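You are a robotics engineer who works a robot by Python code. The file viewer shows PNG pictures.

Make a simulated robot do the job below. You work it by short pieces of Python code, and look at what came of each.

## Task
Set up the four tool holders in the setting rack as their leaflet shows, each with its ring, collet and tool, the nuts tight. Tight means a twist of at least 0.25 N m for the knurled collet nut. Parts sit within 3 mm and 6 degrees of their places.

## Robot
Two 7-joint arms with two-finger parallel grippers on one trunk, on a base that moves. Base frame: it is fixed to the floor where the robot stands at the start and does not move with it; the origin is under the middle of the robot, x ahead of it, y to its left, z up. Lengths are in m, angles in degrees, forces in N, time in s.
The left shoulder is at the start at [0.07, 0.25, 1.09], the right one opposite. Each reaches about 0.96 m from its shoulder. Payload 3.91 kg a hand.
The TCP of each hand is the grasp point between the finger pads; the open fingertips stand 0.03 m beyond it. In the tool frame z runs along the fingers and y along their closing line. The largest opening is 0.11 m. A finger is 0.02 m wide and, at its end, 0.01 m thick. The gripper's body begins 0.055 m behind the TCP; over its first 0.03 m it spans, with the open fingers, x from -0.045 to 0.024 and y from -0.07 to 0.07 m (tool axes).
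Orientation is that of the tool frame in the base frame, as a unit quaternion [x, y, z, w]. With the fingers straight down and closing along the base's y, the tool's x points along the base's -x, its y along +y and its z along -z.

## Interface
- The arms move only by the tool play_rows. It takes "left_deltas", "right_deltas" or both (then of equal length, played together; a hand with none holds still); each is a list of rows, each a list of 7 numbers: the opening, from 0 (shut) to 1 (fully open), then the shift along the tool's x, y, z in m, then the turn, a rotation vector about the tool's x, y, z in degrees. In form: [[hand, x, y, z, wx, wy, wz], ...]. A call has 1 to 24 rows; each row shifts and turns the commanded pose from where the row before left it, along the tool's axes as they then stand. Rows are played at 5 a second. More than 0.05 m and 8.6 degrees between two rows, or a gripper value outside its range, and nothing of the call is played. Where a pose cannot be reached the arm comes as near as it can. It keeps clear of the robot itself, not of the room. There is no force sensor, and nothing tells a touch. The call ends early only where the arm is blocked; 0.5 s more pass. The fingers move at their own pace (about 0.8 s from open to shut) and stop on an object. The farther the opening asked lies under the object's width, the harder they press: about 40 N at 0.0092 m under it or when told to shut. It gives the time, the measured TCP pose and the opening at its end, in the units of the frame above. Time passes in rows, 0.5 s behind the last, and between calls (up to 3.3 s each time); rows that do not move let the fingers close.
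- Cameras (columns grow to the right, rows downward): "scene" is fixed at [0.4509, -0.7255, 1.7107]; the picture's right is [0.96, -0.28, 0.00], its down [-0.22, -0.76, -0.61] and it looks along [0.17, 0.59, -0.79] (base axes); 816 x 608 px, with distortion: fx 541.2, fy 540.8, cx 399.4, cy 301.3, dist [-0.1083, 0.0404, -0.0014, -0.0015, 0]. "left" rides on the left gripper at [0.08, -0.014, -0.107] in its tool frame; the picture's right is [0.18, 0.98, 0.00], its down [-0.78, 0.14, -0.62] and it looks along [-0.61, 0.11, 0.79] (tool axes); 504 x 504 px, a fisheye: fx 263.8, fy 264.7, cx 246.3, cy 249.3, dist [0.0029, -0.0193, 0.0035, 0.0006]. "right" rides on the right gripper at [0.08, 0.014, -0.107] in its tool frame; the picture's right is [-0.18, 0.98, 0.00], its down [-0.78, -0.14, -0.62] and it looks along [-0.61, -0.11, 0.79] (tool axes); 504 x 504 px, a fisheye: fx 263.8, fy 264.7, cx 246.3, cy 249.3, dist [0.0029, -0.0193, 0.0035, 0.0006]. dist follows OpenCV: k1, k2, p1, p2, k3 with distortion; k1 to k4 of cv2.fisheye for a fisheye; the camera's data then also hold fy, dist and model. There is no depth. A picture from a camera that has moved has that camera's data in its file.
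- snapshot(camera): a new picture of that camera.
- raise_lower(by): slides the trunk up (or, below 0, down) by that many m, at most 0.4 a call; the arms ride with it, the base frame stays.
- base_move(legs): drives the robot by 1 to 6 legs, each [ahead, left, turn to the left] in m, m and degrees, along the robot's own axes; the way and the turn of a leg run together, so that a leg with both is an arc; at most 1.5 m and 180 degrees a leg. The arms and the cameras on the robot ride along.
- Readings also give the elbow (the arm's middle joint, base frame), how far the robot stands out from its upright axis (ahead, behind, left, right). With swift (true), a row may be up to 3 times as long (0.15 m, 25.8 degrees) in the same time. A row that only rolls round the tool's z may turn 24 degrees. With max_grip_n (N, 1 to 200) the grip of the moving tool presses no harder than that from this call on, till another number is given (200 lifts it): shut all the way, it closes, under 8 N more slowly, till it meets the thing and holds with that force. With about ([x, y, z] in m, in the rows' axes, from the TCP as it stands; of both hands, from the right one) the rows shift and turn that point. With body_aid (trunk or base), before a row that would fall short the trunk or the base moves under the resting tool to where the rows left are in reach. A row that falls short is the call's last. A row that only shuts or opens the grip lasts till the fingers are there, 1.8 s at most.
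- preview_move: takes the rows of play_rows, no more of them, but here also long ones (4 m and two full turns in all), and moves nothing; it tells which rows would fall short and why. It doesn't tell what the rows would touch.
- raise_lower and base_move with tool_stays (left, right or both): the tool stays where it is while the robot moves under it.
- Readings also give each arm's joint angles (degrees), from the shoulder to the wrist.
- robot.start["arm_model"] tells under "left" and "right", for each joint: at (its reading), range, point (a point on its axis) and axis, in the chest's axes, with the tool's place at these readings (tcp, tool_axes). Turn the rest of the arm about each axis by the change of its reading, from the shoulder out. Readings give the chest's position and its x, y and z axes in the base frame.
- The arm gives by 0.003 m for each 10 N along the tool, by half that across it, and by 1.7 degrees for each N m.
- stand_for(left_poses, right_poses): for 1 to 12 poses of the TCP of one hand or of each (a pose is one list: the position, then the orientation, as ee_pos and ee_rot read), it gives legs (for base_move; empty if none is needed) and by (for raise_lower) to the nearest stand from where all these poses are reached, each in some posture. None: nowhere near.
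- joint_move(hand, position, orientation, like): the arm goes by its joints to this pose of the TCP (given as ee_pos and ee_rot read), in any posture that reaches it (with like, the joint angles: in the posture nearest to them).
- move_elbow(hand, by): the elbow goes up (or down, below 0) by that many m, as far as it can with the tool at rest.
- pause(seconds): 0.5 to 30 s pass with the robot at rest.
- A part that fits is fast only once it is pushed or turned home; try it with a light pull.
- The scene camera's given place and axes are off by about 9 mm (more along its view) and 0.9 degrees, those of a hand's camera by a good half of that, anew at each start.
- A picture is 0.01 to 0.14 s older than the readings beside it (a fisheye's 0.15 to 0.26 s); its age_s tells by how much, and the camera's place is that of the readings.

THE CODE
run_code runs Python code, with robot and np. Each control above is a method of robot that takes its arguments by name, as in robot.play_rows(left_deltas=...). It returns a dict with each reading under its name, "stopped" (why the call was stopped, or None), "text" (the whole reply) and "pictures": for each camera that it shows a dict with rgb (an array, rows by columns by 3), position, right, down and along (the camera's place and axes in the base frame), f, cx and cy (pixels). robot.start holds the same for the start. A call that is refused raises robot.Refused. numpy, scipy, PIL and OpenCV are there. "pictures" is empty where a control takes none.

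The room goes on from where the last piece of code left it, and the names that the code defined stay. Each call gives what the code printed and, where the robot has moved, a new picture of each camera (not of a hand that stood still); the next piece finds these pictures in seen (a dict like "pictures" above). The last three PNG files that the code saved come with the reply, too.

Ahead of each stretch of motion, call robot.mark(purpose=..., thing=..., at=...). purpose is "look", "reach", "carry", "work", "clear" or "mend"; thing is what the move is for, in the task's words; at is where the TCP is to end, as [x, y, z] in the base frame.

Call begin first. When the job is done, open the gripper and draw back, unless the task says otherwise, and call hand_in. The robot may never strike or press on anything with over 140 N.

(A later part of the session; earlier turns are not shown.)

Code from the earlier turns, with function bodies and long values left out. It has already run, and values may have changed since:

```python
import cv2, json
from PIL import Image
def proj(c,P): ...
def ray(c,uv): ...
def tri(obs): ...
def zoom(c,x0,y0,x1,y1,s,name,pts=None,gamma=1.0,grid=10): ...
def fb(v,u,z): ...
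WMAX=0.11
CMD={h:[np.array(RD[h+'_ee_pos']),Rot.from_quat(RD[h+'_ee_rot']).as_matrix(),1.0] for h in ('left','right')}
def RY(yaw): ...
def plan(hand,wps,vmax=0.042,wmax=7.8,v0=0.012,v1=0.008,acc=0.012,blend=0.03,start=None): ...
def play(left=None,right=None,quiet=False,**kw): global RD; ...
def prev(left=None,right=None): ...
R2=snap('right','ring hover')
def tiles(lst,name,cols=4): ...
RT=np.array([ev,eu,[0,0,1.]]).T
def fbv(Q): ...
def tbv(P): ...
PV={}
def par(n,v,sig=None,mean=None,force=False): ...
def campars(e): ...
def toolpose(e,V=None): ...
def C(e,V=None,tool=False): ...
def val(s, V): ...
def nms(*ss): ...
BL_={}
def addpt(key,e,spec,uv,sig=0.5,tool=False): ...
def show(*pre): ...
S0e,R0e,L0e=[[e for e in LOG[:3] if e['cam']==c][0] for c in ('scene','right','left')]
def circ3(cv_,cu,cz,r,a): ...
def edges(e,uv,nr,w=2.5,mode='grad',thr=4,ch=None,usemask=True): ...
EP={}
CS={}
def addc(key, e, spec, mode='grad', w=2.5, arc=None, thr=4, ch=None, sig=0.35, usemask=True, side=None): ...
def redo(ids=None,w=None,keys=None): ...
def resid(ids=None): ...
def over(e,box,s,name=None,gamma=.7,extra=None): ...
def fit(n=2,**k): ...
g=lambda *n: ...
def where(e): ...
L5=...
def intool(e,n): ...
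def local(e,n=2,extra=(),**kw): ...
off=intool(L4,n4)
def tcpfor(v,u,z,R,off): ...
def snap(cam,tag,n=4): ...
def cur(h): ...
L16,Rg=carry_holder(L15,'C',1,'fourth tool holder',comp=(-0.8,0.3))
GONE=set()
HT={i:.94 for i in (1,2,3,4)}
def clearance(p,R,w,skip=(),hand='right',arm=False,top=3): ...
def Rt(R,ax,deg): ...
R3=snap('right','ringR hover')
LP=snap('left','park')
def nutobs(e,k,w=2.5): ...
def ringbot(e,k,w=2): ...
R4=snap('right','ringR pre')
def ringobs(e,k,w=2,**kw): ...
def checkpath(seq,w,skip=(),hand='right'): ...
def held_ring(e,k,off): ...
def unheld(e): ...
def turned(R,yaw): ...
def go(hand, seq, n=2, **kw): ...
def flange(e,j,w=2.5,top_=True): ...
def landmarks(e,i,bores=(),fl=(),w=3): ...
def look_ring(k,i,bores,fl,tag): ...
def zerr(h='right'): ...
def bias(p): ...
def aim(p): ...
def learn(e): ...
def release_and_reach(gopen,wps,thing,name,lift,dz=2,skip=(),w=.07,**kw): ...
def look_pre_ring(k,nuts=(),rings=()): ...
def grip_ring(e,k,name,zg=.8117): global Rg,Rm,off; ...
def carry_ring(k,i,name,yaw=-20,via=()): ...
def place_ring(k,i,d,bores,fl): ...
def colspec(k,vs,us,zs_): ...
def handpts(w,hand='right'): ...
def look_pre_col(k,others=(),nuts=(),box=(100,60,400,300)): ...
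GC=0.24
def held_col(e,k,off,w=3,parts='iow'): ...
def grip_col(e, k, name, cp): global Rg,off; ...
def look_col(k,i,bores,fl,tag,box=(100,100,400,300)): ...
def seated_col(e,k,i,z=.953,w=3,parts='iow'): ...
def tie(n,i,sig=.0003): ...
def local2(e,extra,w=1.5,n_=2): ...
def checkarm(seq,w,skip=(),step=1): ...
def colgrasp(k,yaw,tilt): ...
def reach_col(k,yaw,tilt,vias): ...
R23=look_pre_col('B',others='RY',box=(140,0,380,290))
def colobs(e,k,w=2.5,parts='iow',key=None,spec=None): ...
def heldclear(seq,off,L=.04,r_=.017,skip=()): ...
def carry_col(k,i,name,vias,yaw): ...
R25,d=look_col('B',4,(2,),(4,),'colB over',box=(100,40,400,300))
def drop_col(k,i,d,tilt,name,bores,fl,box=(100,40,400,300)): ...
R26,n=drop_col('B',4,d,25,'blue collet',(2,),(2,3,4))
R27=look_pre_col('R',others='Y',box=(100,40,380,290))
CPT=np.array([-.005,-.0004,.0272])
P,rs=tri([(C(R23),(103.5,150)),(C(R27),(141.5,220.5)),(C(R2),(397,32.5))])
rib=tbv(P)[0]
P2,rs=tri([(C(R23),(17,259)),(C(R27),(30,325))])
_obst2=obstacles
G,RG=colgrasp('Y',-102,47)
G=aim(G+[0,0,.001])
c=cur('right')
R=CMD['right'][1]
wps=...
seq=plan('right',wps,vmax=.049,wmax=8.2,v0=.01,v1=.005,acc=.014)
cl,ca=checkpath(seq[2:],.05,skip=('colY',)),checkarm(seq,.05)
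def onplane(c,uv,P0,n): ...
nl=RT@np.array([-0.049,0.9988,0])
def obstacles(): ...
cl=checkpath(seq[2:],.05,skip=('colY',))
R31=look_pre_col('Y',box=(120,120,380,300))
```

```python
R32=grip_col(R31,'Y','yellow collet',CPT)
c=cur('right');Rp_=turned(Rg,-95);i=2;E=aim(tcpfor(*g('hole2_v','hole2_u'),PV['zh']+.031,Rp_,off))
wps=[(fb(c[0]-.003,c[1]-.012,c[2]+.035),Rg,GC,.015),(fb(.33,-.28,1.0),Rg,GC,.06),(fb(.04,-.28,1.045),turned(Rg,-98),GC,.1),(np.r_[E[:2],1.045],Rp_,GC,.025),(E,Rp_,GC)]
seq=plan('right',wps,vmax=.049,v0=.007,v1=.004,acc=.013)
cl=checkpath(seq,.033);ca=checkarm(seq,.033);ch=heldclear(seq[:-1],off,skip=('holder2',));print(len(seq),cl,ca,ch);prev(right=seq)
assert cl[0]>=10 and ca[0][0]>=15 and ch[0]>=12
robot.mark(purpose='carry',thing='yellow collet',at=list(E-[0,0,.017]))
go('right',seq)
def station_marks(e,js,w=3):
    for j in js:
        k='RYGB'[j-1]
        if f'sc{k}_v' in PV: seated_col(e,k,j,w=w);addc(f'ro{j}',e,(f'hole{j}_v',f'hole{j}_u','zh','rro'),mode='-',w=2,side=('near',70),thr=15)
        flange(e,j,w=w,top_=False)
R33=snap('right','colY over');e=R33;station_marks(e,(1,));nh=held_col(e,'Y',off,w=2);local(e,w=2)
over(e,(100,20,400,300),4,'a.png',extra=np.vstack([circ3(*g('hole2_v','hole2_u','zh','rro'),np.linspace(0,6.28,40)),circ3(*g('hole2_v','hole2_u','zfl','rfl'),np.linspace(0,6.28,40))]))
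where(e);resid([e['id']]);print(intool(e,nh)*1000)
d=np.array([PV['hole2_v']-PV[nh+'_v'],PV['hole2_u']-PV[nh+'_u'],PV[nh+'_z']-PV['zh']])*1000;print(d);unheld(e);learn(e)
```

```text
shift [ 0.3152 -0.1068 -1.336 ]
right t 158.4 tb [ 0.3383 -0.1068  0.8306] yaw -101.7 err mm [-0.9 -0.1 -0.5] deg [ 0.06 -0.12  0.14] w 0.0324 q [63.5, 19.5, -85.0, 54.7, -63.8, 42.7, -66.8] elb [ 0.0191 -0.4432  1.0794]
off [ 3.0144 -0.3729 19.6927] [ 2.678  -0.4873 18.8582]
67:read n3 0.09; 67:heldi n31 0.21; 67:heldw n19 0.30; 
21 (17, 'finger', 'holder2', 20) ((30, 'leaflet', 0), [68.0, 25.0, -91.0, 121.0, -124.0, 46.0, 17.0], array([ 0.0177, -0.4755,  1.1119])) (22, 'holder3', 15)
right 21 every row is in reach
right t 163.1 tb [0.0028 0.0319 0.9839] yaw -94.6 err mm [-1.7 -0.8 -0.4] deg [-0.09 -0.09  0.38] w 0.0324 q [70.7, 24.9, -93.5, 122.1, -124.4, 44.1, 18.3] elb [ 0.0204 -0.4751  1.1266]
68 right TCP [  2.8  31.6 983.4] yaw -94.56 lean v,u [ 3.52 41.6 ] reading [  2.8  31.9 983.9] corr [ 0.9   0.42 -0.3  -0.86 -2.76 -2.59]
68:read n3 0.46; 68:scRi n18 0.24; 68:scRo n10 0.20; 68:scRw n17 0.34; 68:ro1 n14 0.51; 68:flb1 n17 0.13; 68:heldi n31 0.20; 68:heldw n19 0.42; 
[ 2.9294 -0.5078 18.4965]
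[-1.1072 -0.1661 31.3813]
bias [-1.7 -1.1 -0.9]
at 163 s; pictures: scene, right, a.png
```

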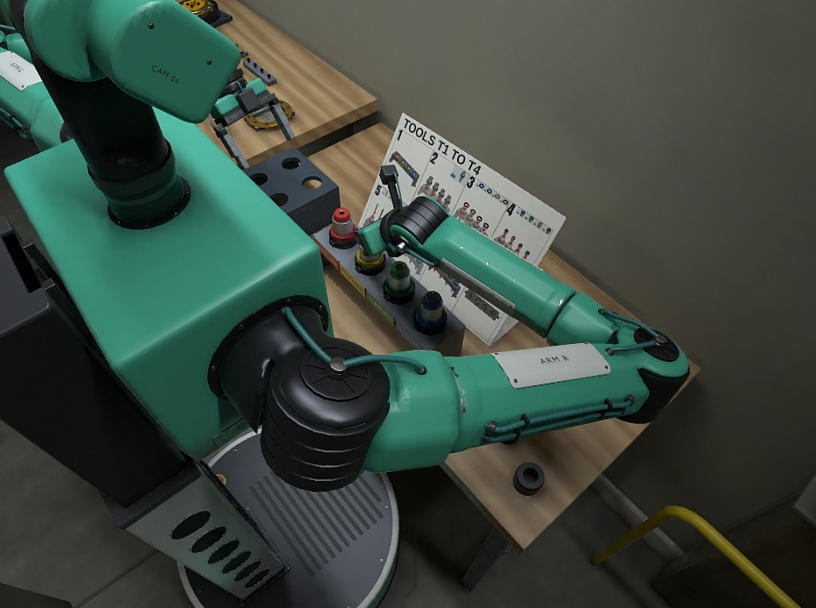

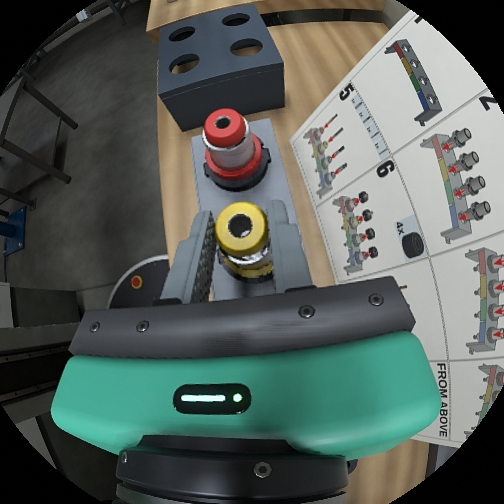

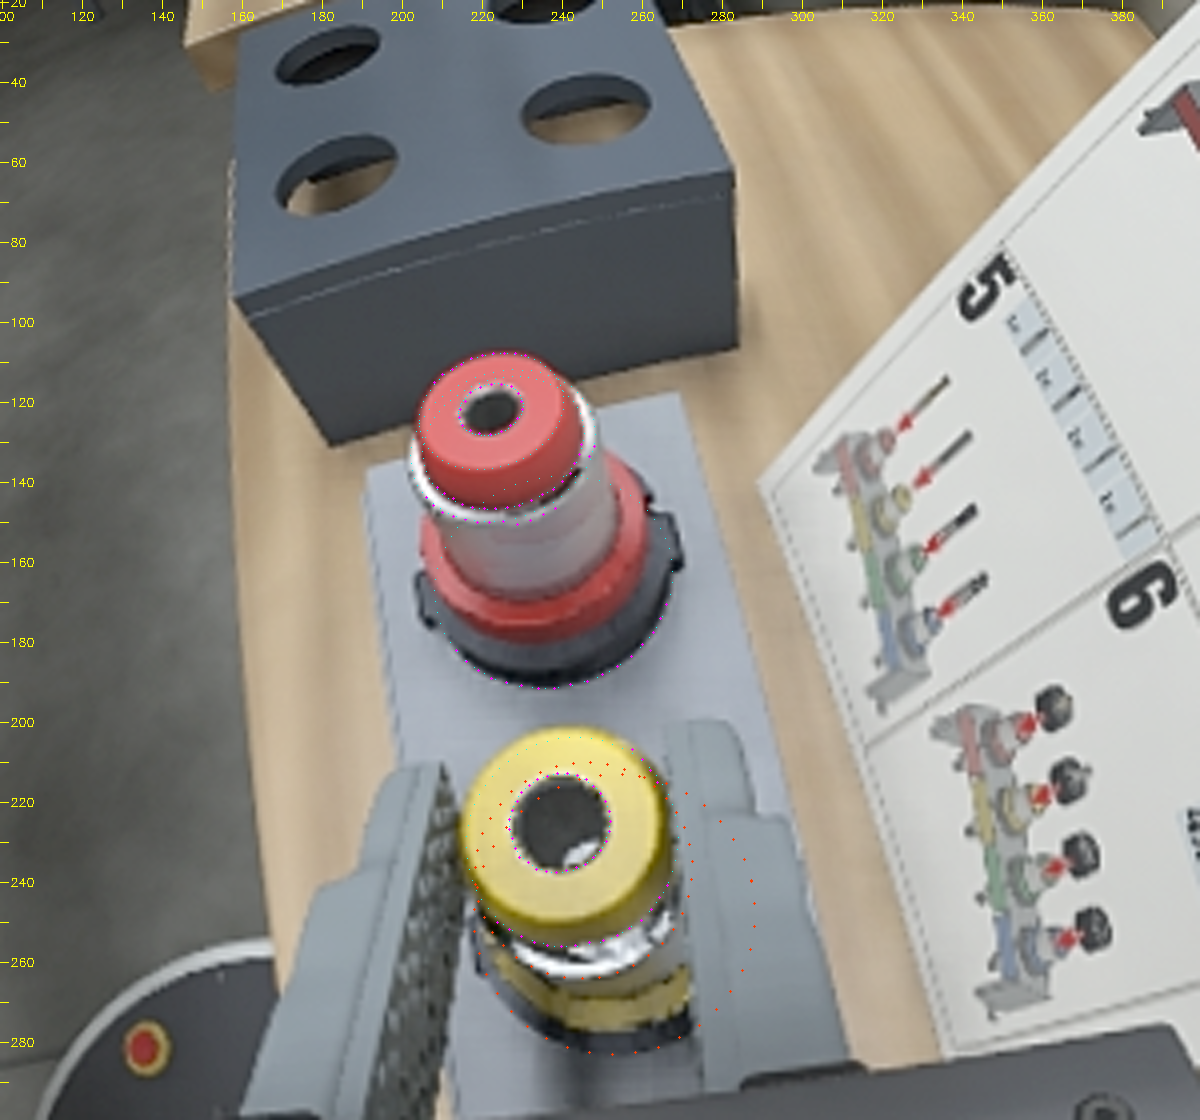

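```python
off=np.array([.0029,-.0005,.0188])
R34,n=drop_col('Y',2,d,47,'yellow collet',(),(2,))
e=R34;station_marks(e,(1,2))
local2(e,[n+'_v',n+'_u',n+'_z'],w=2);show(n,'hole2','zh');resid([e['id']]);over(e,(170,90,320,290),5,'a.png')
LPb=snap('left','colY released');zoom(LPb,180,190,280,290,8,'b.png',gamma=.7,pts=proj(C(LP),fbv(np.vstack([circ3(*g(f'hole{i}_v',f'hole{i}_u'),PV['zh']+.012,.0142,np.linspace(0,6.28,20)) for i in (1,2,3,4)]))))
```

```text
finger corner under the top 17.07284438358728
right t 164.4 tb [0.002  0.0313 0.9695] yaw -94.5 err mm [-1.4 -1.3 -0.2] deg [0.07 0.06 0.51] w 0.0324 q [69.1, 25.1, -94.1, 121.5, -126.0, 43.2, 17.7] elb [ 0.0185 -0.4795  1.1142]
give 0.2084789421943345
right t 165.4 tb [0.0022 0.0307 0.9696] yaw -94.5 err mm [-1.2 -1.9 -1.1] deg [ 0.   -0.03  0.49] w 0.0491 q [69.1, 25.2, -94.1, 121.5, -125.8, 43.3, 17.6] elb [ 0.016  -0.4801  1.1136]
scY_v=2.44(0.12) scY_u=46.98(0.16) scY_z=953.72(0.61)
hole2_v=2.49(0.00) hole2_u=46.90(0.00)
zh=941.53(0.00) zh2=939.04(0.00)
69:read n3 1.58; 69:scYi n30 0.30; 69:scYw n31 0.37; 69:flb2 n10 0.43; 69:scRi n18 0.35; 69:scRo n10 0.25; 69:scRw n18 0.31; 69:ro1 n10 0.37; 69:flb1 n17 0.24; 69:ro2 n18 0.16;
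at 165 s; pictures: scene, right, a.png, b.png
```

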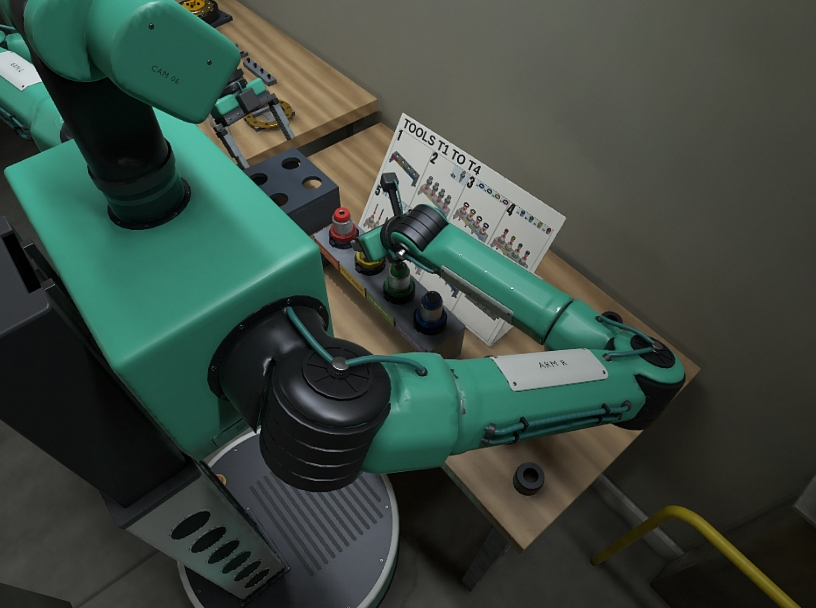

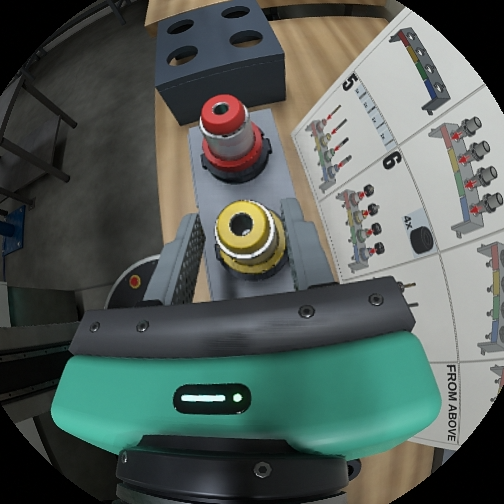

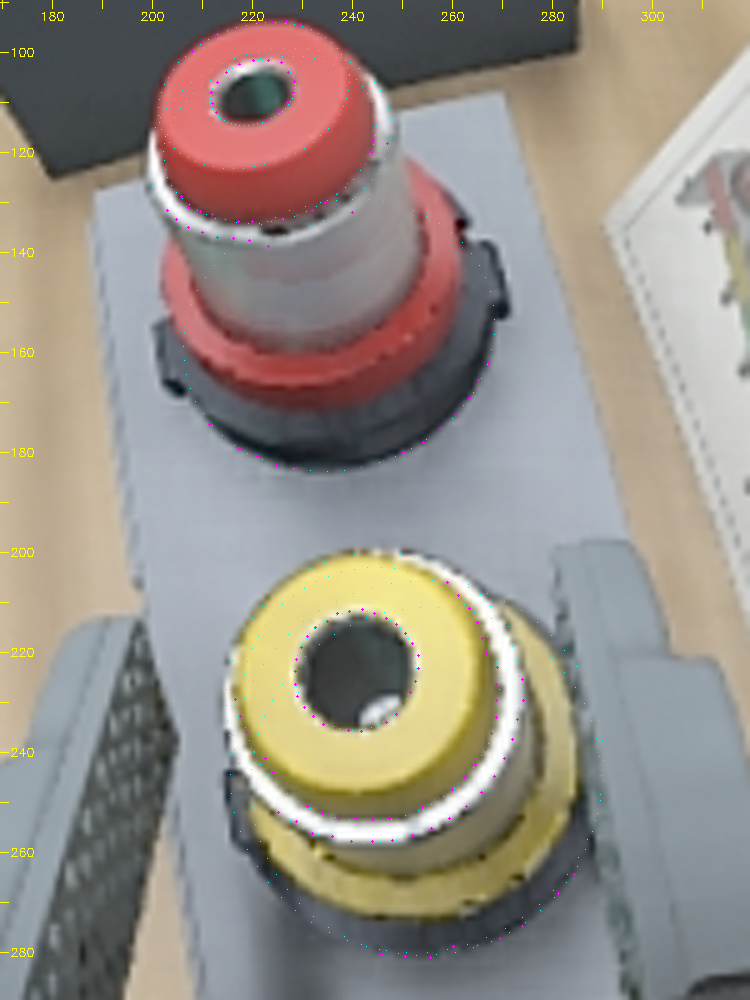

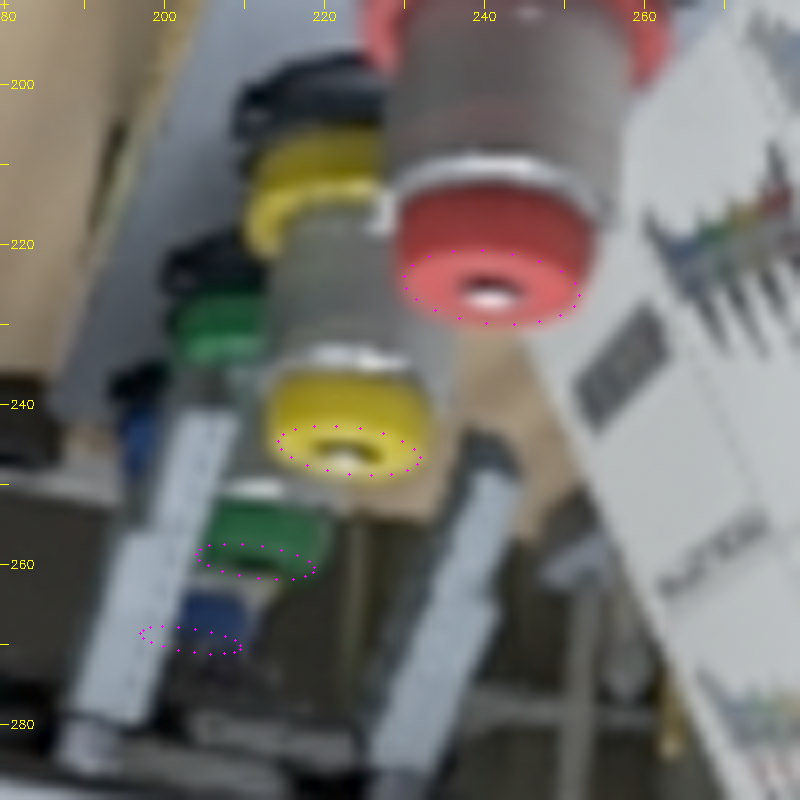

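```python
HT[2]=.955
CY={}
def sil(c,P0,D,r_,ts):
    # silhouette points of a cylinder (table axes): left and right
    A=P0+np.outer(ts,D);cp=tbv(c['position'])[0];w=cp-A;w-=np.outer(w@D,D);dist=np.linalg.norm(w,axis=1)[:,None];w/=dist;s=np.cross(D,w)
    ca=r_/dist;sa=np.sqrt(1-ca**2)
    return [A+r_*(ca*w+sg*sa*s) for sg in (1,-1)],A
def addcyl(key,e,spec,t0,t1,w=2.5,mode='grad',thr=3,sig=.35,usemask=True,ch=None,sides=(0,1)):
    # spec: v,u,z of a point on the axis, lean v, lean u, radius; t: way along the axis
    CY[(e['id'],key)]=(e,spec,dict(t0=t0,t1=t1,w=w,mode=mode,thr=thr,sig=sig,usemask=usemask,ch=ch,sides=sides))
    def geo(V,ts):
        q=[val(s,V) for s in spec];D=np.array([q[3],q[4],1.]);D/=np.linalg.norm(D);c=C(e,V);S,A=sil(c,np.array(q[:3]),D,q[5],ts);return c,S,A
    c,S,A=geo(PV,np.array([t0,t1]));L=np.linalg.norm(np.diff(proj(c,fbv(A)),axis=0));ts=np.linspace(t0,t1,int(np.clip(L/2,4,20)))
    c,S,A=geo(PV,ts);S2=geo(PV,ts+.001)[1];ax=proj(c,fbv(A));U=[];N=[]
    for s,s2 in zip(S,S2):
        uv=proj(c,fbv(s));t=proj(c,fbv(s2))-uv;nr=np.c_[t[:,1],-t[:,0]];nr/=np.linalg.norm(nr,axis=1)[:,None];nr*=np.sign(((uv-ax)*nr).sum(1))[:,None];U.append(uv);N.append(nr)
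    uv=np.vstack(U);nr=np.vstack(N);pt,ok=edges(e,uv,nr,w,mode,thr,ch,usemask)
    if 0 not in sides: ok[:len(ts)]=False
    if 1 not in sides: ok[len(ts):]=False
    if ok.sum()<3: BL_.pop((e['id'],key),None);EP.pop((e['id'],key),None);return 0
    EP[(e['id'],key)]=pt[ok];sg=sig*max(1,np.sqrt(ok.sum()/12))
    def f(V):
        c,S,A=geo(V,ts);return ((proj(c,fbv(np.vstack(S)))-pt)*nr).sum(1)[ok]/sg
    f.sc=.6/sg;f.sg=sg;BL_[(e['id'],key)]=(list(dict.fromkeys(campars(e)+nms(*spec))),f);return ok.sum()
_redo=redo
def redo(ids=None,w=None,keys=None):
    _redo(ids,w,keys)
    for (i,k),(e,spec,kw) in list(CY.items()):
        if (ids is None or i in ids) and (keys is None or k in keys):
            kw=dict(kw)
            if w: kw['w']=w
            addcyl(k,e,spec,**kw)
def drop(e,key):
    for D in (BL_,EP,CS,CY): D.pop((e['id'],key),None)
def unheld(e):
    for k in list(CS)+list(CY)+list(BL_):
        if k[0]==e['id'] and k[1].startswith('held'): drop(e,k[1])
_over=over
def over(e,box,s,name=None,gamma=.7,extra=None):
    im=_over(e,box,s,None,gamma,extra);x0,y0=box[:2];c=C(e)
    T=lambda p:(int(round((p[0]-x0+.5)*s-.5)),int(round((p[1]-y0+.5)*s-.5)))
    for (i,k),(e_,spec,kw) in CY.items():
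        if i==e['id']:
            q=[val(s_,PV) for s_ in spec];D=np.array([q[3],q[4],1.]);D/=np.linalg.norm(D)
            for S in sil(c,np.array(q[:3]),D,q[5],np.linspace(kw['t0'],kw['t1'],25))[0]:
                for p in proj(c,fbv(S)): cv2.circle(im,T(p),0,(0,255,255),-1)
            for p in EP.get((i,k),[]): cv2.circle(im,T(p),1,(255,0,255),-1)
    if name: Image.fromarray(im).save(name)
    return im
TOOLS={'tDrill':.005,'tReam':.006,'tEnd':.008,'tCham':.010}
for k,r_ in TOOLS.items(): par(k+'_lv',0,.01);par(k+'_lu',0,.01);par(k+'_r',r_,.0003)
def tspec(k): return (k+'_v',k+'_u','zblk',k+'_lv',k+'_lu',k+'_r')
show('t','zblk')
a=np.linspace(0,6.28,24)
ext=np.vstack([circ3(*g(k+'_v',k+'_u'),z,r_,a) for k,r_ in TOOLS.items() for z in (PV['zblk'],PV[k+'_z'])])
over(R3,(0,20,180,340),4,'a.png',extra=ext);over(R26,(410,240,504,420),7,'b.png',extra=ext);over(L5,(20,220,170,310),8,'c.png',extra=ext)
```

```text
tEnd_v=228.41(0.00) tEnd_u=-280.70(0.00) tEnd_z=890.70(0.00) tDrill_v=228.50(0.00) tDrill_u=-340.29(0.00) tDrill_z=912.49(0.00) tCham_v=227.10(0.00) tCham_u=-399.68(0.00) tCham_z=880.21(0.00) tReam_v=226.82(0.00) tReam_u=-460.18(0.00) tReam_z=920.44(0.00) tFR_v=-131.87(0.00) tFR_u=-520.62(0.00) tBR_v=394.07(0.00) tBR_u=-525.30(0.00) tDrill_lv=0.00(0.00) tDrill_lu=0.00(0.00) tDrill_r=5.00(0.00) tReam_lv=0.00(0.00) tReam_lu=0.00(0.00) tReam_r=6.00(0.00) tEnd_lv=0.00(0.00) tEnd_lu=0.00(0.00) tEnd_r=8.00(0.00) tCham_lv=0.00(0.00) tCham_lu=0.00(0.00) tCham_r=10.00(0.00)
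zblk=812.44(0.00)
at 165 s; pictures: a.png, b.png, c.png
```

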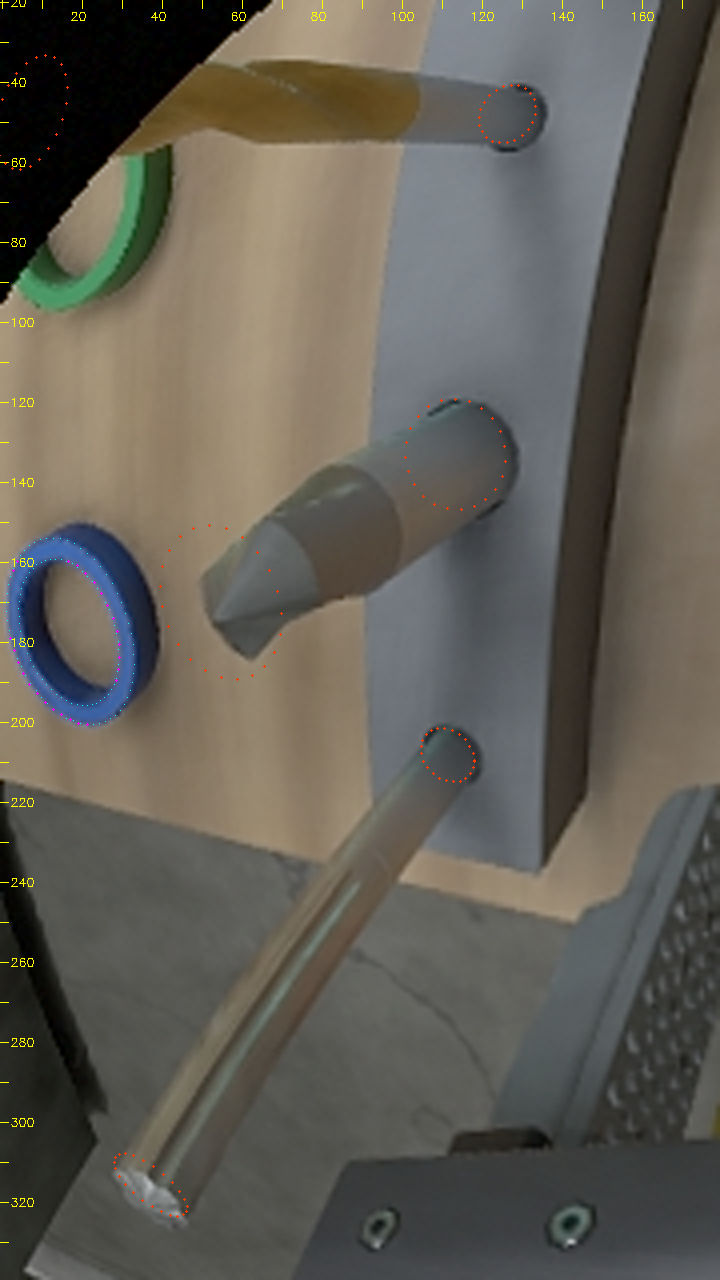

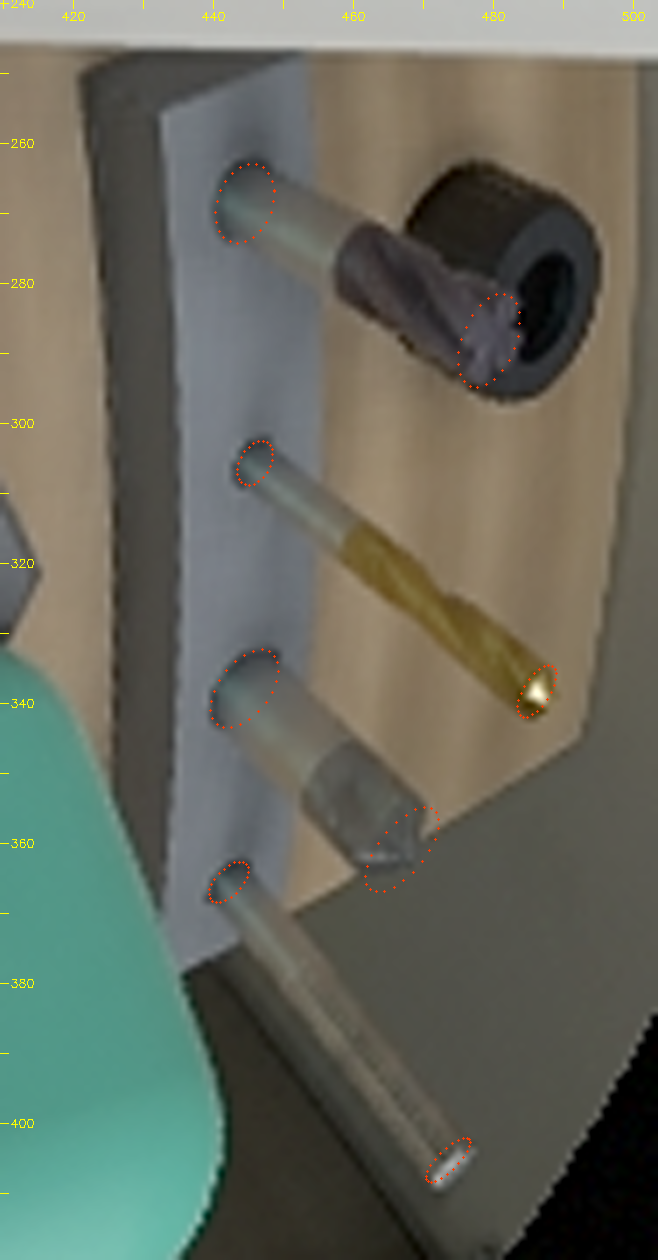

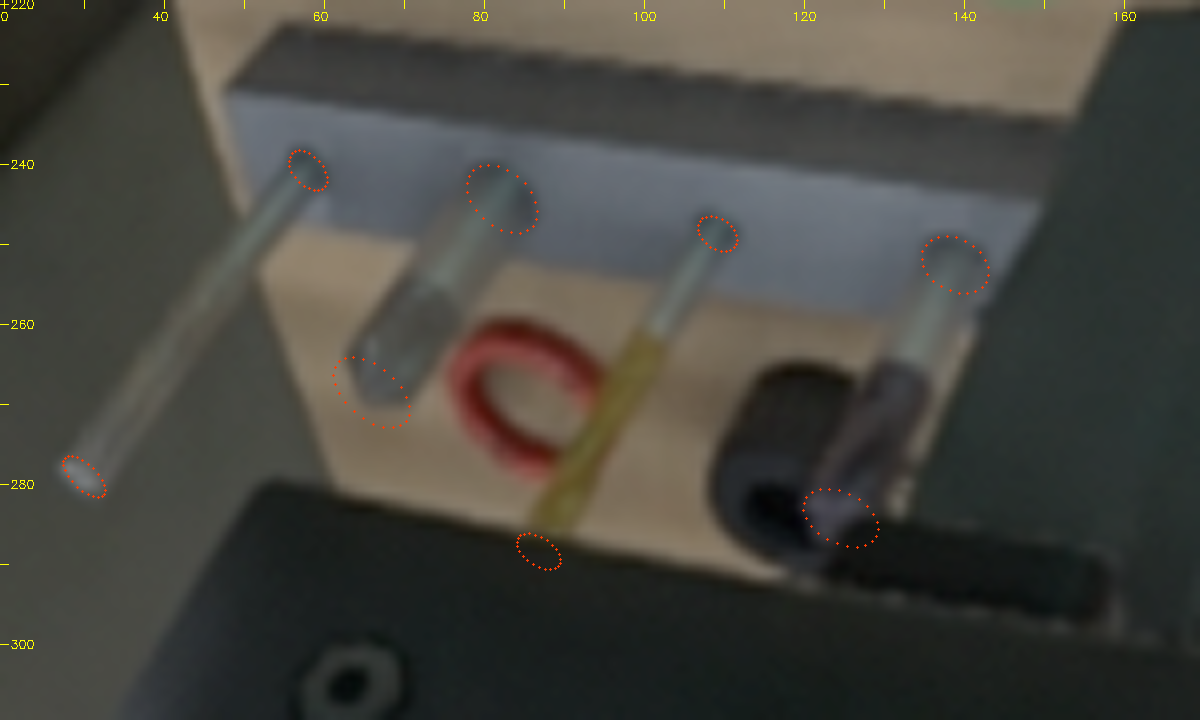

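```python
for e,l in ((R3,{'tDrill':(.002,.06),'tCham':(.004,.04),'tReam':(.004,.1)}),(R26,{'tDrill':(.004,.09),'tCham':(.006,.05),'tReam':(.005,.1),'tEnd':(.005,.05)}),(R25,{'tDrill':(.004,.09),'tCham':(.006,.05),'tReam':(.005,.1),'tEnd':(.005,.05)}),
            (L5,{'tDrill':(.004,.075),'tCham':(.006,.05),'tReam':(.005,.1),'tEnd':(.005,.04)}),(S0e,{'tDrill':(.004,.07),'tCham':(.006,.05),'tReam':(.005,.1),'tEnd':(.005,.06)})):
    for k,(t0,t1) in l.items(): addcyl(k,e,tspec(k),t0,t1,w=2,usemask=(e is L5))
for k in list(BL_):
    if k[1][:2] in ('pt','tt'): BL_.pop(k)
def tip(e,k,uv,sig=.8):
    uv=np.array(uv,float)
    def f(V):
        h=V[k+'_z']-V['zblk'];return (proj(C(e,V),fbv([V[k+'_v']+h*V[k+'_lv'],V[k+'_u']+h*V[k+'_lu'],V[k+'_z']]))[0]-uv)/sig
    BL_[(e['id'],'tip'+k)]=(campars(e)+[k+s for s in ('_v','_u','_z','_lv','_lu')]+['zblk'],f)
for e,k,uv in ((R3,'tReam',(37,318.5)),(R3,'tCham',(53.3,175)),(R26,'tReam',(474,406.3)),(R26,'tDrill',(486.3,338.5)),(R26,'tEnd',(479.5,288)),(R26,'tCham',(467,362.5)),(L5,'tReam',(29.7,279)),(L5,'tEnd',(124.5,284)),(R2,'tReam',(188.5,150.3)),(R2,'tDrill',(279,76.5)),(R2,'tEnd',(319.5,47.8)),(R2,'tCham',(233.3,107.3)),(S0e,'tDrill',(598.5,315.5)),(S0e,'tEnd',(570.5,302.5))): tip(e,k,uv)
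par('blk1_v',.247);par('blk1_u',-.486);addpt('blk1',R3,('blk1_v','blk1_u','zblk'),(134.5,237.3),.8);addpt('blk1',R2,('blk1_v','blk1_u','zblk'),(200.5,149),.8);addpt('blk1b',R3,('blk1_v','blk1_u','zt'),(146.5,218.5),.8)
fit(1,w=1.5);show('tD','tR','tE','tC','zblk','zt','zh','sc')
for k,ov in (('tDrill',.045),('tReam',.045),('tEnd',.04),('tCham',.04)):
    print(k,[(y,clearance(fb(*g(k+'_v',k+'_u'),PV[k+'_z']-ov+.03),RY(y),2*TOOLS[k]+.024,skip=[k]+{'tDrill':[],'tReam':['tDrill'],'tEnd':['tDrill','tReam'],'tCham':['tDrill','tReam','tEnd']}[k],top=1)[0]) for y in (20,0,-15,-35)])
```

```text
tDrill_v=229.04(0.38) tDrill_u=-340.97(0.21) tDrill_z=913.49(1.26) tDrill_lv=-4.99(5.01) tDrill_lu=4.16(3.21) tDrill_r=4.93(0.05)
tReam_v=227.33(0.27) tReam_u=-460.62(0.29) tReam_z=921.65(0.55) tReam_lv=-2.09(2.71) tReam_lu=-3.91(3.30) tReam_r=5.85(0.06)
tEnd_v=229.24(0.41) tEnd_u=-280.42(0.31) tEnd_z=890.48(1.05) tEnd_lv=1.32(7.20) tEnd_lu=-2.95(5.95) tEnd_r=8.00(0.09)
tCham_v=228.01(0.28) tCham_u=-400.81(0.23) tCham_z=882.61(0.68) tCham_lv=0.81(5.37) tCham_lu=-0.48(4.74) tCham_r=9.97(0.06)
zblk=810.49(1.43)
zt=780.38(0.35)
zh=941.78(0.27) zh2=939.04(0.00)
scx=24.97(0.39) scz=-65.13(0.40) sca=44.66(0.27) scb=24.52(0.15) scG_v=1.49(0.14) scG_u=-43.87(0.12) scG_z=954.40(0.31) scB_v=1.40(0.18) scB_u=-133.53(0.16) scB_z=954.92(0.75) scR_v=4.49(0.16) scR_u=136.90(0.18) scR_z=953.76(0.36) scY_v=2.57(0.18) scY_u=46.94(0.20) scY_z=954.29(0.72)
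tDrill [(20, (15, 'finger', 'tCham')), (0, (16, 'finger', 'tCham')), (-15, (15, 'finger', 'tCham')), (-35, (18, 'finger', 'tCham'))]
tReam [(20, (19, 'finger', 'tCham')), (0, (21, 'finger', 'tCham')), (-15, (19, 'finger', 'tCham')), (-35, (21, 'finger', 'tCham'))]
tEnd [(20, (11, 'body', 'leaflet')), (0, (12, 'body', 'leaflet')), (-15, (9, 'body', 'leaflet')), (-35, (11, 'cam', 'leaflet'))]
tCham [(20, (34, 'finger', 'block')), (0, (34, 'finger', 'block')), (-15, (34, 'finger', 'block')), (-35, (34, 'finger', 'block'))]
at 165 s; pictures: none, as the robot has not moved
```

```python
OV={'tDrill':.045,'tReam':.045,'tEnd':.04,'tCham':.04}
def axis_at(k,z): h=z-PV['zblk'];return np.array([PV[k+'_v']+h*PV[k+'_lv'],PV[k+'_u']+h*PV[k+'_lu'],z])
def reach_tool(k,name,yaw,lift,vias,skip=()):
    gw=(2*TOOLS[k]+.024)/WMAX;zg=PV[k+'_z']-OV[k]+.03;G=aim(fb(*axis_at(k,zg)));c=cur('right');R=CMD['right'][1]
    wps=[(fb(c[0],c[1],lift),R,CMD['right'][2])]+vias+[(G+[0,0,.095],RY(yaw),gw,.03),(G,RY(yaw),gw)]
    seq=plan('right',wps,vmax=.048,wmax=8.3,v0=.01,v1=.005,acc=.013)
    cl=checkpath(seq[2:],gw*WMAX,skip=(k,)+tuple(skip));ca=checkarm(seq,.04);print(len(seq),cl,ca);prev(right=seq);assert cl[0]>=8 and ca[0][0]>15
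    robot.mark(purpose='reach',thing=name,at=list(G));go('right',seq)
reach_tool('tDrill','drill',-8,1.02,[(fb(.06,-.25,1.04),Rt(RY(-45),'y',20),.35,.1)])
R35=snap('right','drill pre');e=R35
def tool_marks(e,l,w=3):
    for k,(t0,t1) in l.items(): addcyl(k,e,tspec(k),t0,t1,w=w)
tool_marks(e,{'tDrill':(.004,.1),'tCham':(.006,.05),'tEnd':(.005,.06),'tReam':(.005,.1)},4)
for i in (1,2): nutobs(e,f'nut{i}',3)
local(e,w=2);where(e);resid([e['id']]);print(axis_at('tDrill',.89))
over(e,(40,60,420,300),3,'a.png')
```

```text
18 (16, 'finger', 'tEnd', 15) ((91, 'leaflet', 17), [80.0, 43.0, -98.0, 88.0, -97.0, 74.0, -125.0], array([-0.0286, -0.5857,  1.1912]))
right 18 every row is in reach
right t 169.6 tb [ 0.2269 -0.3419  0.8981] yaw -7.9 err mm [-2.2 -2.1 -1.1] deg [-0.06 -0.47  0.14] w 0.0338 q [82.9, 43.5, -103.0, 89.6, -95.7, 71.9, -124.3] elb [-0.0272 -0.5883  1.2072]
71 right TCP [ 228.2 -340.4  899.8] yaw -7.69 lean v,u [ 0.35 -0.21] reading [ 226.9 -341.9  898.1] corr [ 0.46 -0.89 -0.74 -0.71 -0.32  3.49]
71:read n3 2.51; 71:tDrill n33 0.28; 71:tCham n27 0.28; 71:tEnd n28 0.44; 71:tReam n38 0.31; 
[ 0.2286 -0.3406  0.89  ]
at 170 s; pictures: scene, right, a.png
```

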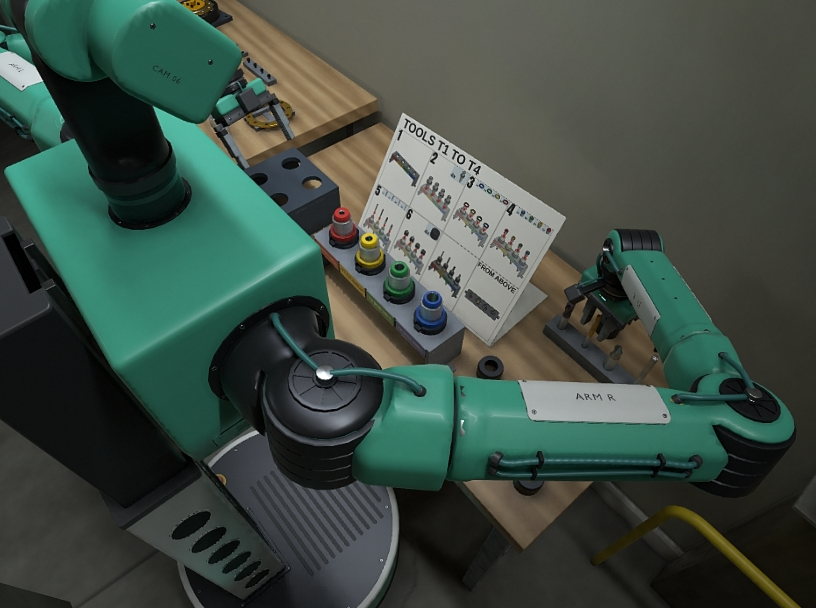

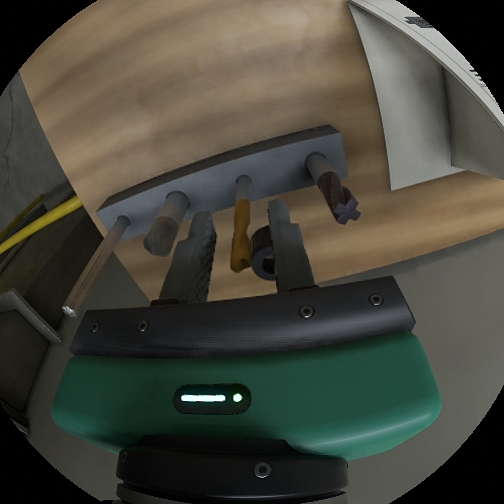

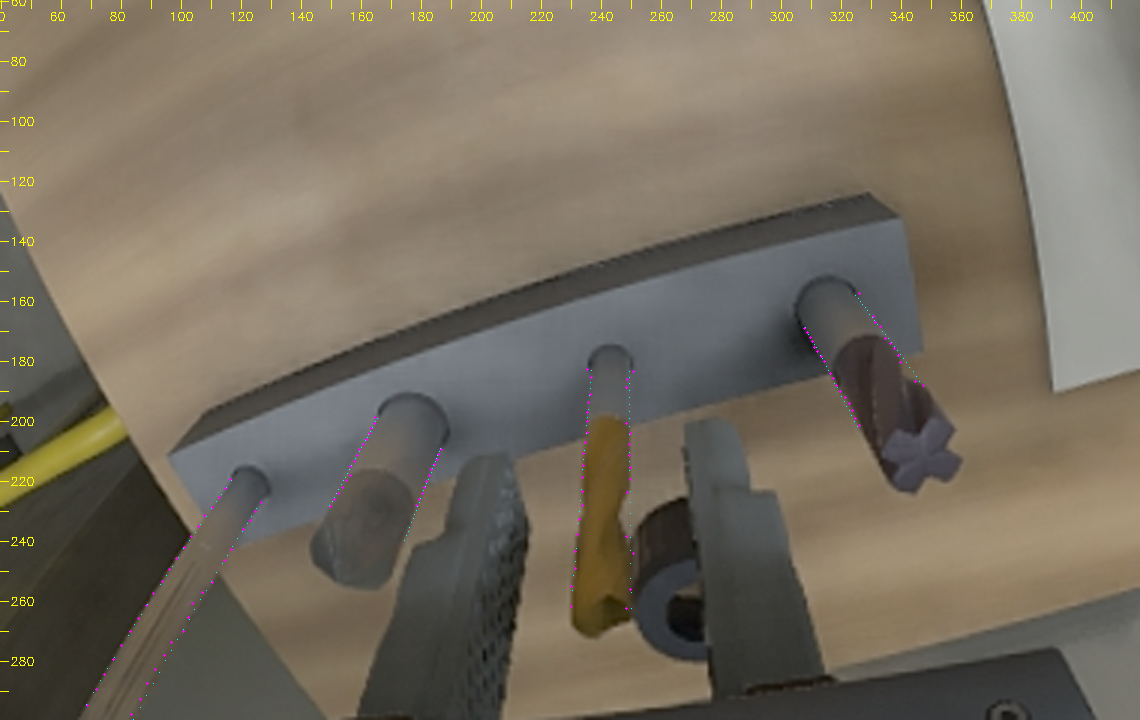

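```python
par('hgap',.0007)
def toolholes(e,l,w=2.5):
    for k in l: addc('h'+k,e,(k+'_v',k+'_u','zblk',[k+'_r','hgap']),mode='+',w=w,side=('near',75),thr=2.5)
toolholes(R35,TOOLS);toolholes(R3,('tDrill','tCham','tReam'));toolholes(R4,('tDrill','tCham','tReam'))
addpt('lb',R35,('lb_v','lb_u','zt'),(391,190.3),.8);tip(R35,'tEnd',(347,210.7))
fit(2,w=1.5);show('tD','tR','tE','tC','zblk','zt','hgap');where(R35);resid([R35['id']]);print(axis_at('tDrill',.89))
p,R=toolpose(R35);print('in tool',[R.T@(fb(*axis_at('tDrill',z))-p)*1000 for z in (.81,.87,.91)])
over(R35,(100,130,380,290),5,'a.png')
```

```text
tDrill_v=228.77(0.21) tDrill_u=-340.83(0.16) tDrill_z=913.51(1.26) tDrill_lv=-3.56(3.27) tDrill_lu=1.69(2.04) tDrill_r=4.93(0.04)
tReam_v=227.01(0.22) tReam_u=-460.82(0.23) tReam_z=921.61(0.55) tReam_lv=-0.64(1.88) tReam_lu=-2.63(2.58) tReam_r=5.86(0.05)
tEnd_v=229.29(0.25) tEnd_u=-280.66(0.20) tEnd_z=890.22(0.78) tEnd_lv=-1.68(4.78) tEnd_lu=1.22(3.23) tEnd_r=7.90(0.06)
tCham_v=227.88(0.20) tCham_u=-400.90(0.18) tCham_z=882.63(0.64) tCham_lv=-0.42(3.27) tCham_lu=1.78(3.10) tCham_r=9.92(0.04)
zblk=811.65(0.40)
zt=780.48(0.35)
hgap=1.27(0.08)
71 right TCP [ 228.2 -340.5  900.3] yaw -7.86 lean v,u [ 0.37 -0.17] reading [ 226.9 -341.9  898.1] corr [ 0.53 -0.95 -0.28 -0.   -0.4   0.54]
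71:read n3 2.62; 71:tDrill n31 0.29; 71:tCham n27 0.33; 71:tEnd n26 0.34; 71:tReam n34 0.26; 71:htDrill n7 0.18; 71:htReam n6 0.18; 71:htEnd n11 0.11; 71:htCham n12 0.14; 71:lb n2 0.54; 71:tiptEnd n2 0.41; 
[ 0.2285 -0.3407  0.89  ]
in tool [array([-0.0025, -0.0746, 90.2627]), array([-0.1812, -0.1288, 30.2626]), array([-0.3004, -0.165 , -9.7376])]
at 170 s; pictures: a.png
```

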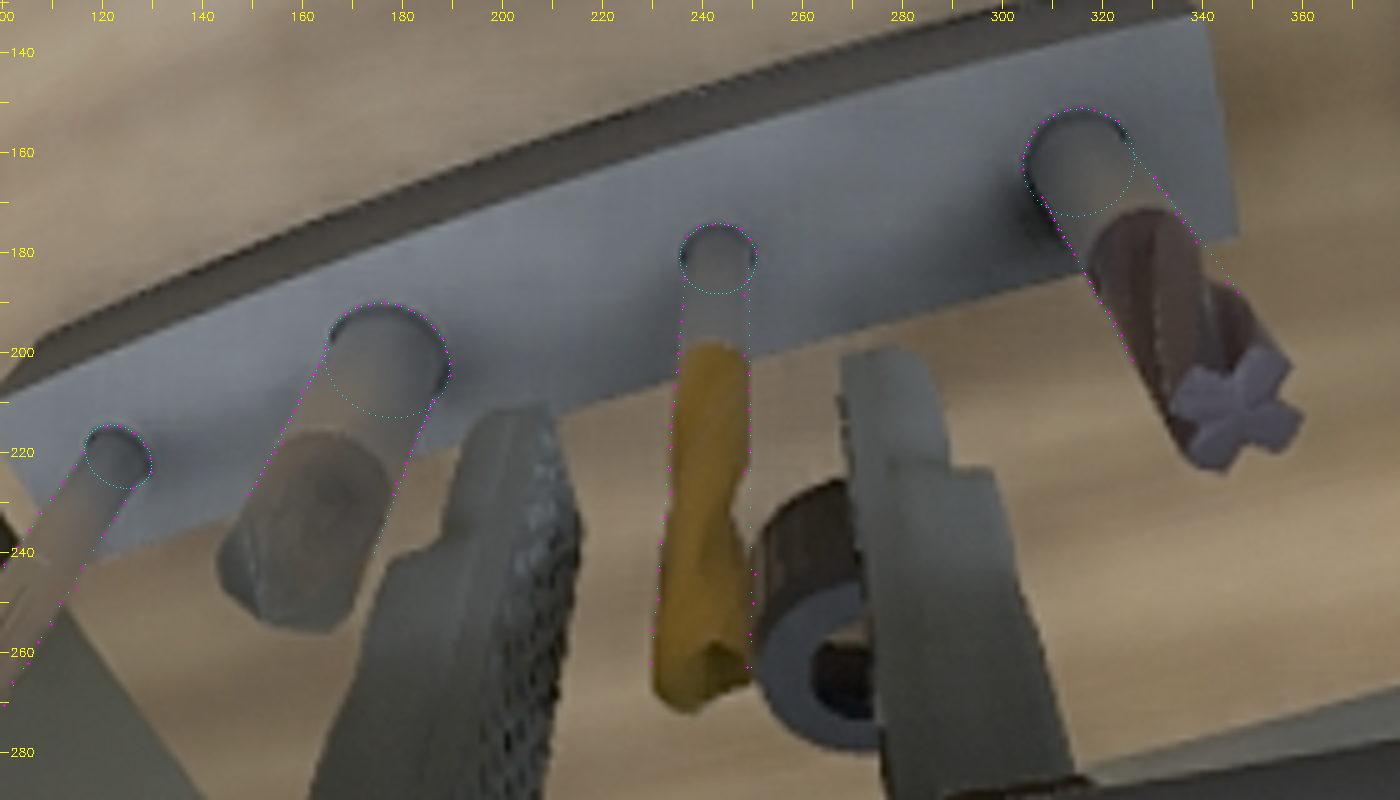

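```python
def grip_tool(e,k,name):
    global Rg,AX,GT
    p,Rm=toolpose(e);zc_=tbv(p)[0,2]-.01;o=Rm.T@(fb(*axis_at(k,zc_))-p);dP=Rm@np.array([o[0] if abs(o[0])>.001 else 0,o[1]+.0003 if abs(o[1]+.0003)>.0004 else 0,0]);print('shift',RT.T@dP*1000)
    P=CMD['right'][0]+dP;Rg=CMD['right'][1];g0=CMD['right'][2];GT=max(0,(2*TOOLS[k]-.011)/WMAX)
    robot.mark(purpose='reach',thing=name,at=list(p+dP))
    r=play(right=[(P,Rg,g0-.04),(P,Rg,g0-.13),(P,Rg,2*TOOLS[k]/WMAX),(P,Rg,GT),(P,Rg,GT),(P,Rg,GT)])
    assert abs(r['right_gripper_width']-2*TOOLS[k])<.004
    e2=snap('right',k+' gripped');tool_marks(e2,{j:(.005,.05) for j in TOOLS if j!=k and j not in GONE},2);toolholes(e2,[j for j in TOOLS])
    addpt('lb',e2,('lb_v','lb_u','zt'),proj(C(e2),fbv(g('lb_v','lb_u','zt')))[0],50)
    local(e2,w=1.5);p2,R2_=toolpose(e2)
    A=R2_.T@(fb(*axis_at(k,.7805))-p2);B=R2_.T@(fb(*axis_at(k,PV[k+'_z']))-p2);AX=(A,B);print('axis in tool: foot',A*1000,'tip',B*1000);where(e2)
    GONE.add(k);return e2
def carry_tool(k,i,name,foot,gap,vias,yaw=-8):
    c=cur('right');Rp_=turned(Rg,yaw);zc_=PV['zh']+.012
    E=aim(tcpfor(*g(f"sc{'RYGB'[i-1]}_v",f"sc{'RYGB'[i-1]}_u"),zc_+gap,Rp_,foot));zt_=E[2]+.026
    wps=[(fb(c[0],c[1],c[2]+.11),Rg,GT,.05)]+[(fb(v[0],v[1],zt_),turned(Rg,v[2]),GT,v[3]) for v in vias]+[(np.r_[E[:2],zt_],Rp_,GT,.02),(E,Rp_,GT)]
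    seq=plan('right',wps,vmax=.049,v0=.006,v1=.004,acc=.012)
    cl=checkpath(seq,.012);ca=checkarm(seq,.012);ch=heldclear(seq[4:-2],foot-[0,0,.04],L=.04,r_=TOOLS[k]);print(len(seq),cl,ca,ch);prev(right=seq)
    assert cl[0]>=8 and ca[0][0]>=10 and ch[0]>=10
    robot.mark(purpose='carry',thing=name,at=list(E-[0,0,.04+gap]));go('right',seq)
R36=grip_tool(R35,'tDrill','drill')
tiles([zoom(R35,200,160,290,290,6,None,gamma=.7),zoom(R36,200,160,290,290,6,None,gamma=.7)],'b.png',2)
carry_tool('tDrill',1,'drill',AX[0],.006,[(.04,-.26,-8,.1)])
R37=snap('right','drill over');LQ=snap('left','drill over',8)
zoom(R37,190,130,300,290,7,'a.png',gamma=.7);zoom(LQ,200,195,280,320,8,'c.png',gamma=.7)
```

```text
shift [0. 0. 0.]
right t 171.8 tb [ 0.2291 -0.3399  0.8997] yaw -7.9 err mm [ 0.1 -0.1  0.5] deg [-0.07 -0.36  0.14] w 0.0088 q [82.8, 43.4, -102.9, 89.4, -95.6, 72.0, -124.3] elb [-0.0251 -0.5864  1.2085]
axis in tool: foot [ -0.3979  -0.9671 119.5604] tip [ -0.2498  -0.9143 -13.4506]
72 right TCP [ 228.3 -339.7  900.1] yaw -7.93 lean v,u [ 0.14 -0.07] reading [ 229.1 -339.9  899.7] corr [-0.39  0.4   0.01  0.89  0.42  0.93]
19 (28, 'finger', 'tEnd', 0) ((94, 'leaflet', 0), [99.0, -12.0, -94.0, 89.0, -81.0, 84.0, -71.0], array([ 0.0546, -0.226 ,  1.3045])) (25, 'holder1', 12)
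right 19 every row is in reach
right t 176.3 tb [0.0024 0.1368 1.0784] yaw -7.9 err mm [-4.2 -3.1 -1.6] deg [-0.07 -0.36  0.14] w 0.0088 q [97.7, -11.2, -93.8, 91.2, -82.9, 84.7, -70.0] elb [ 0.0558 -0.2292  1.3012]
at 176 s; pictures: scene, right, b.png, a.png, c.png
```

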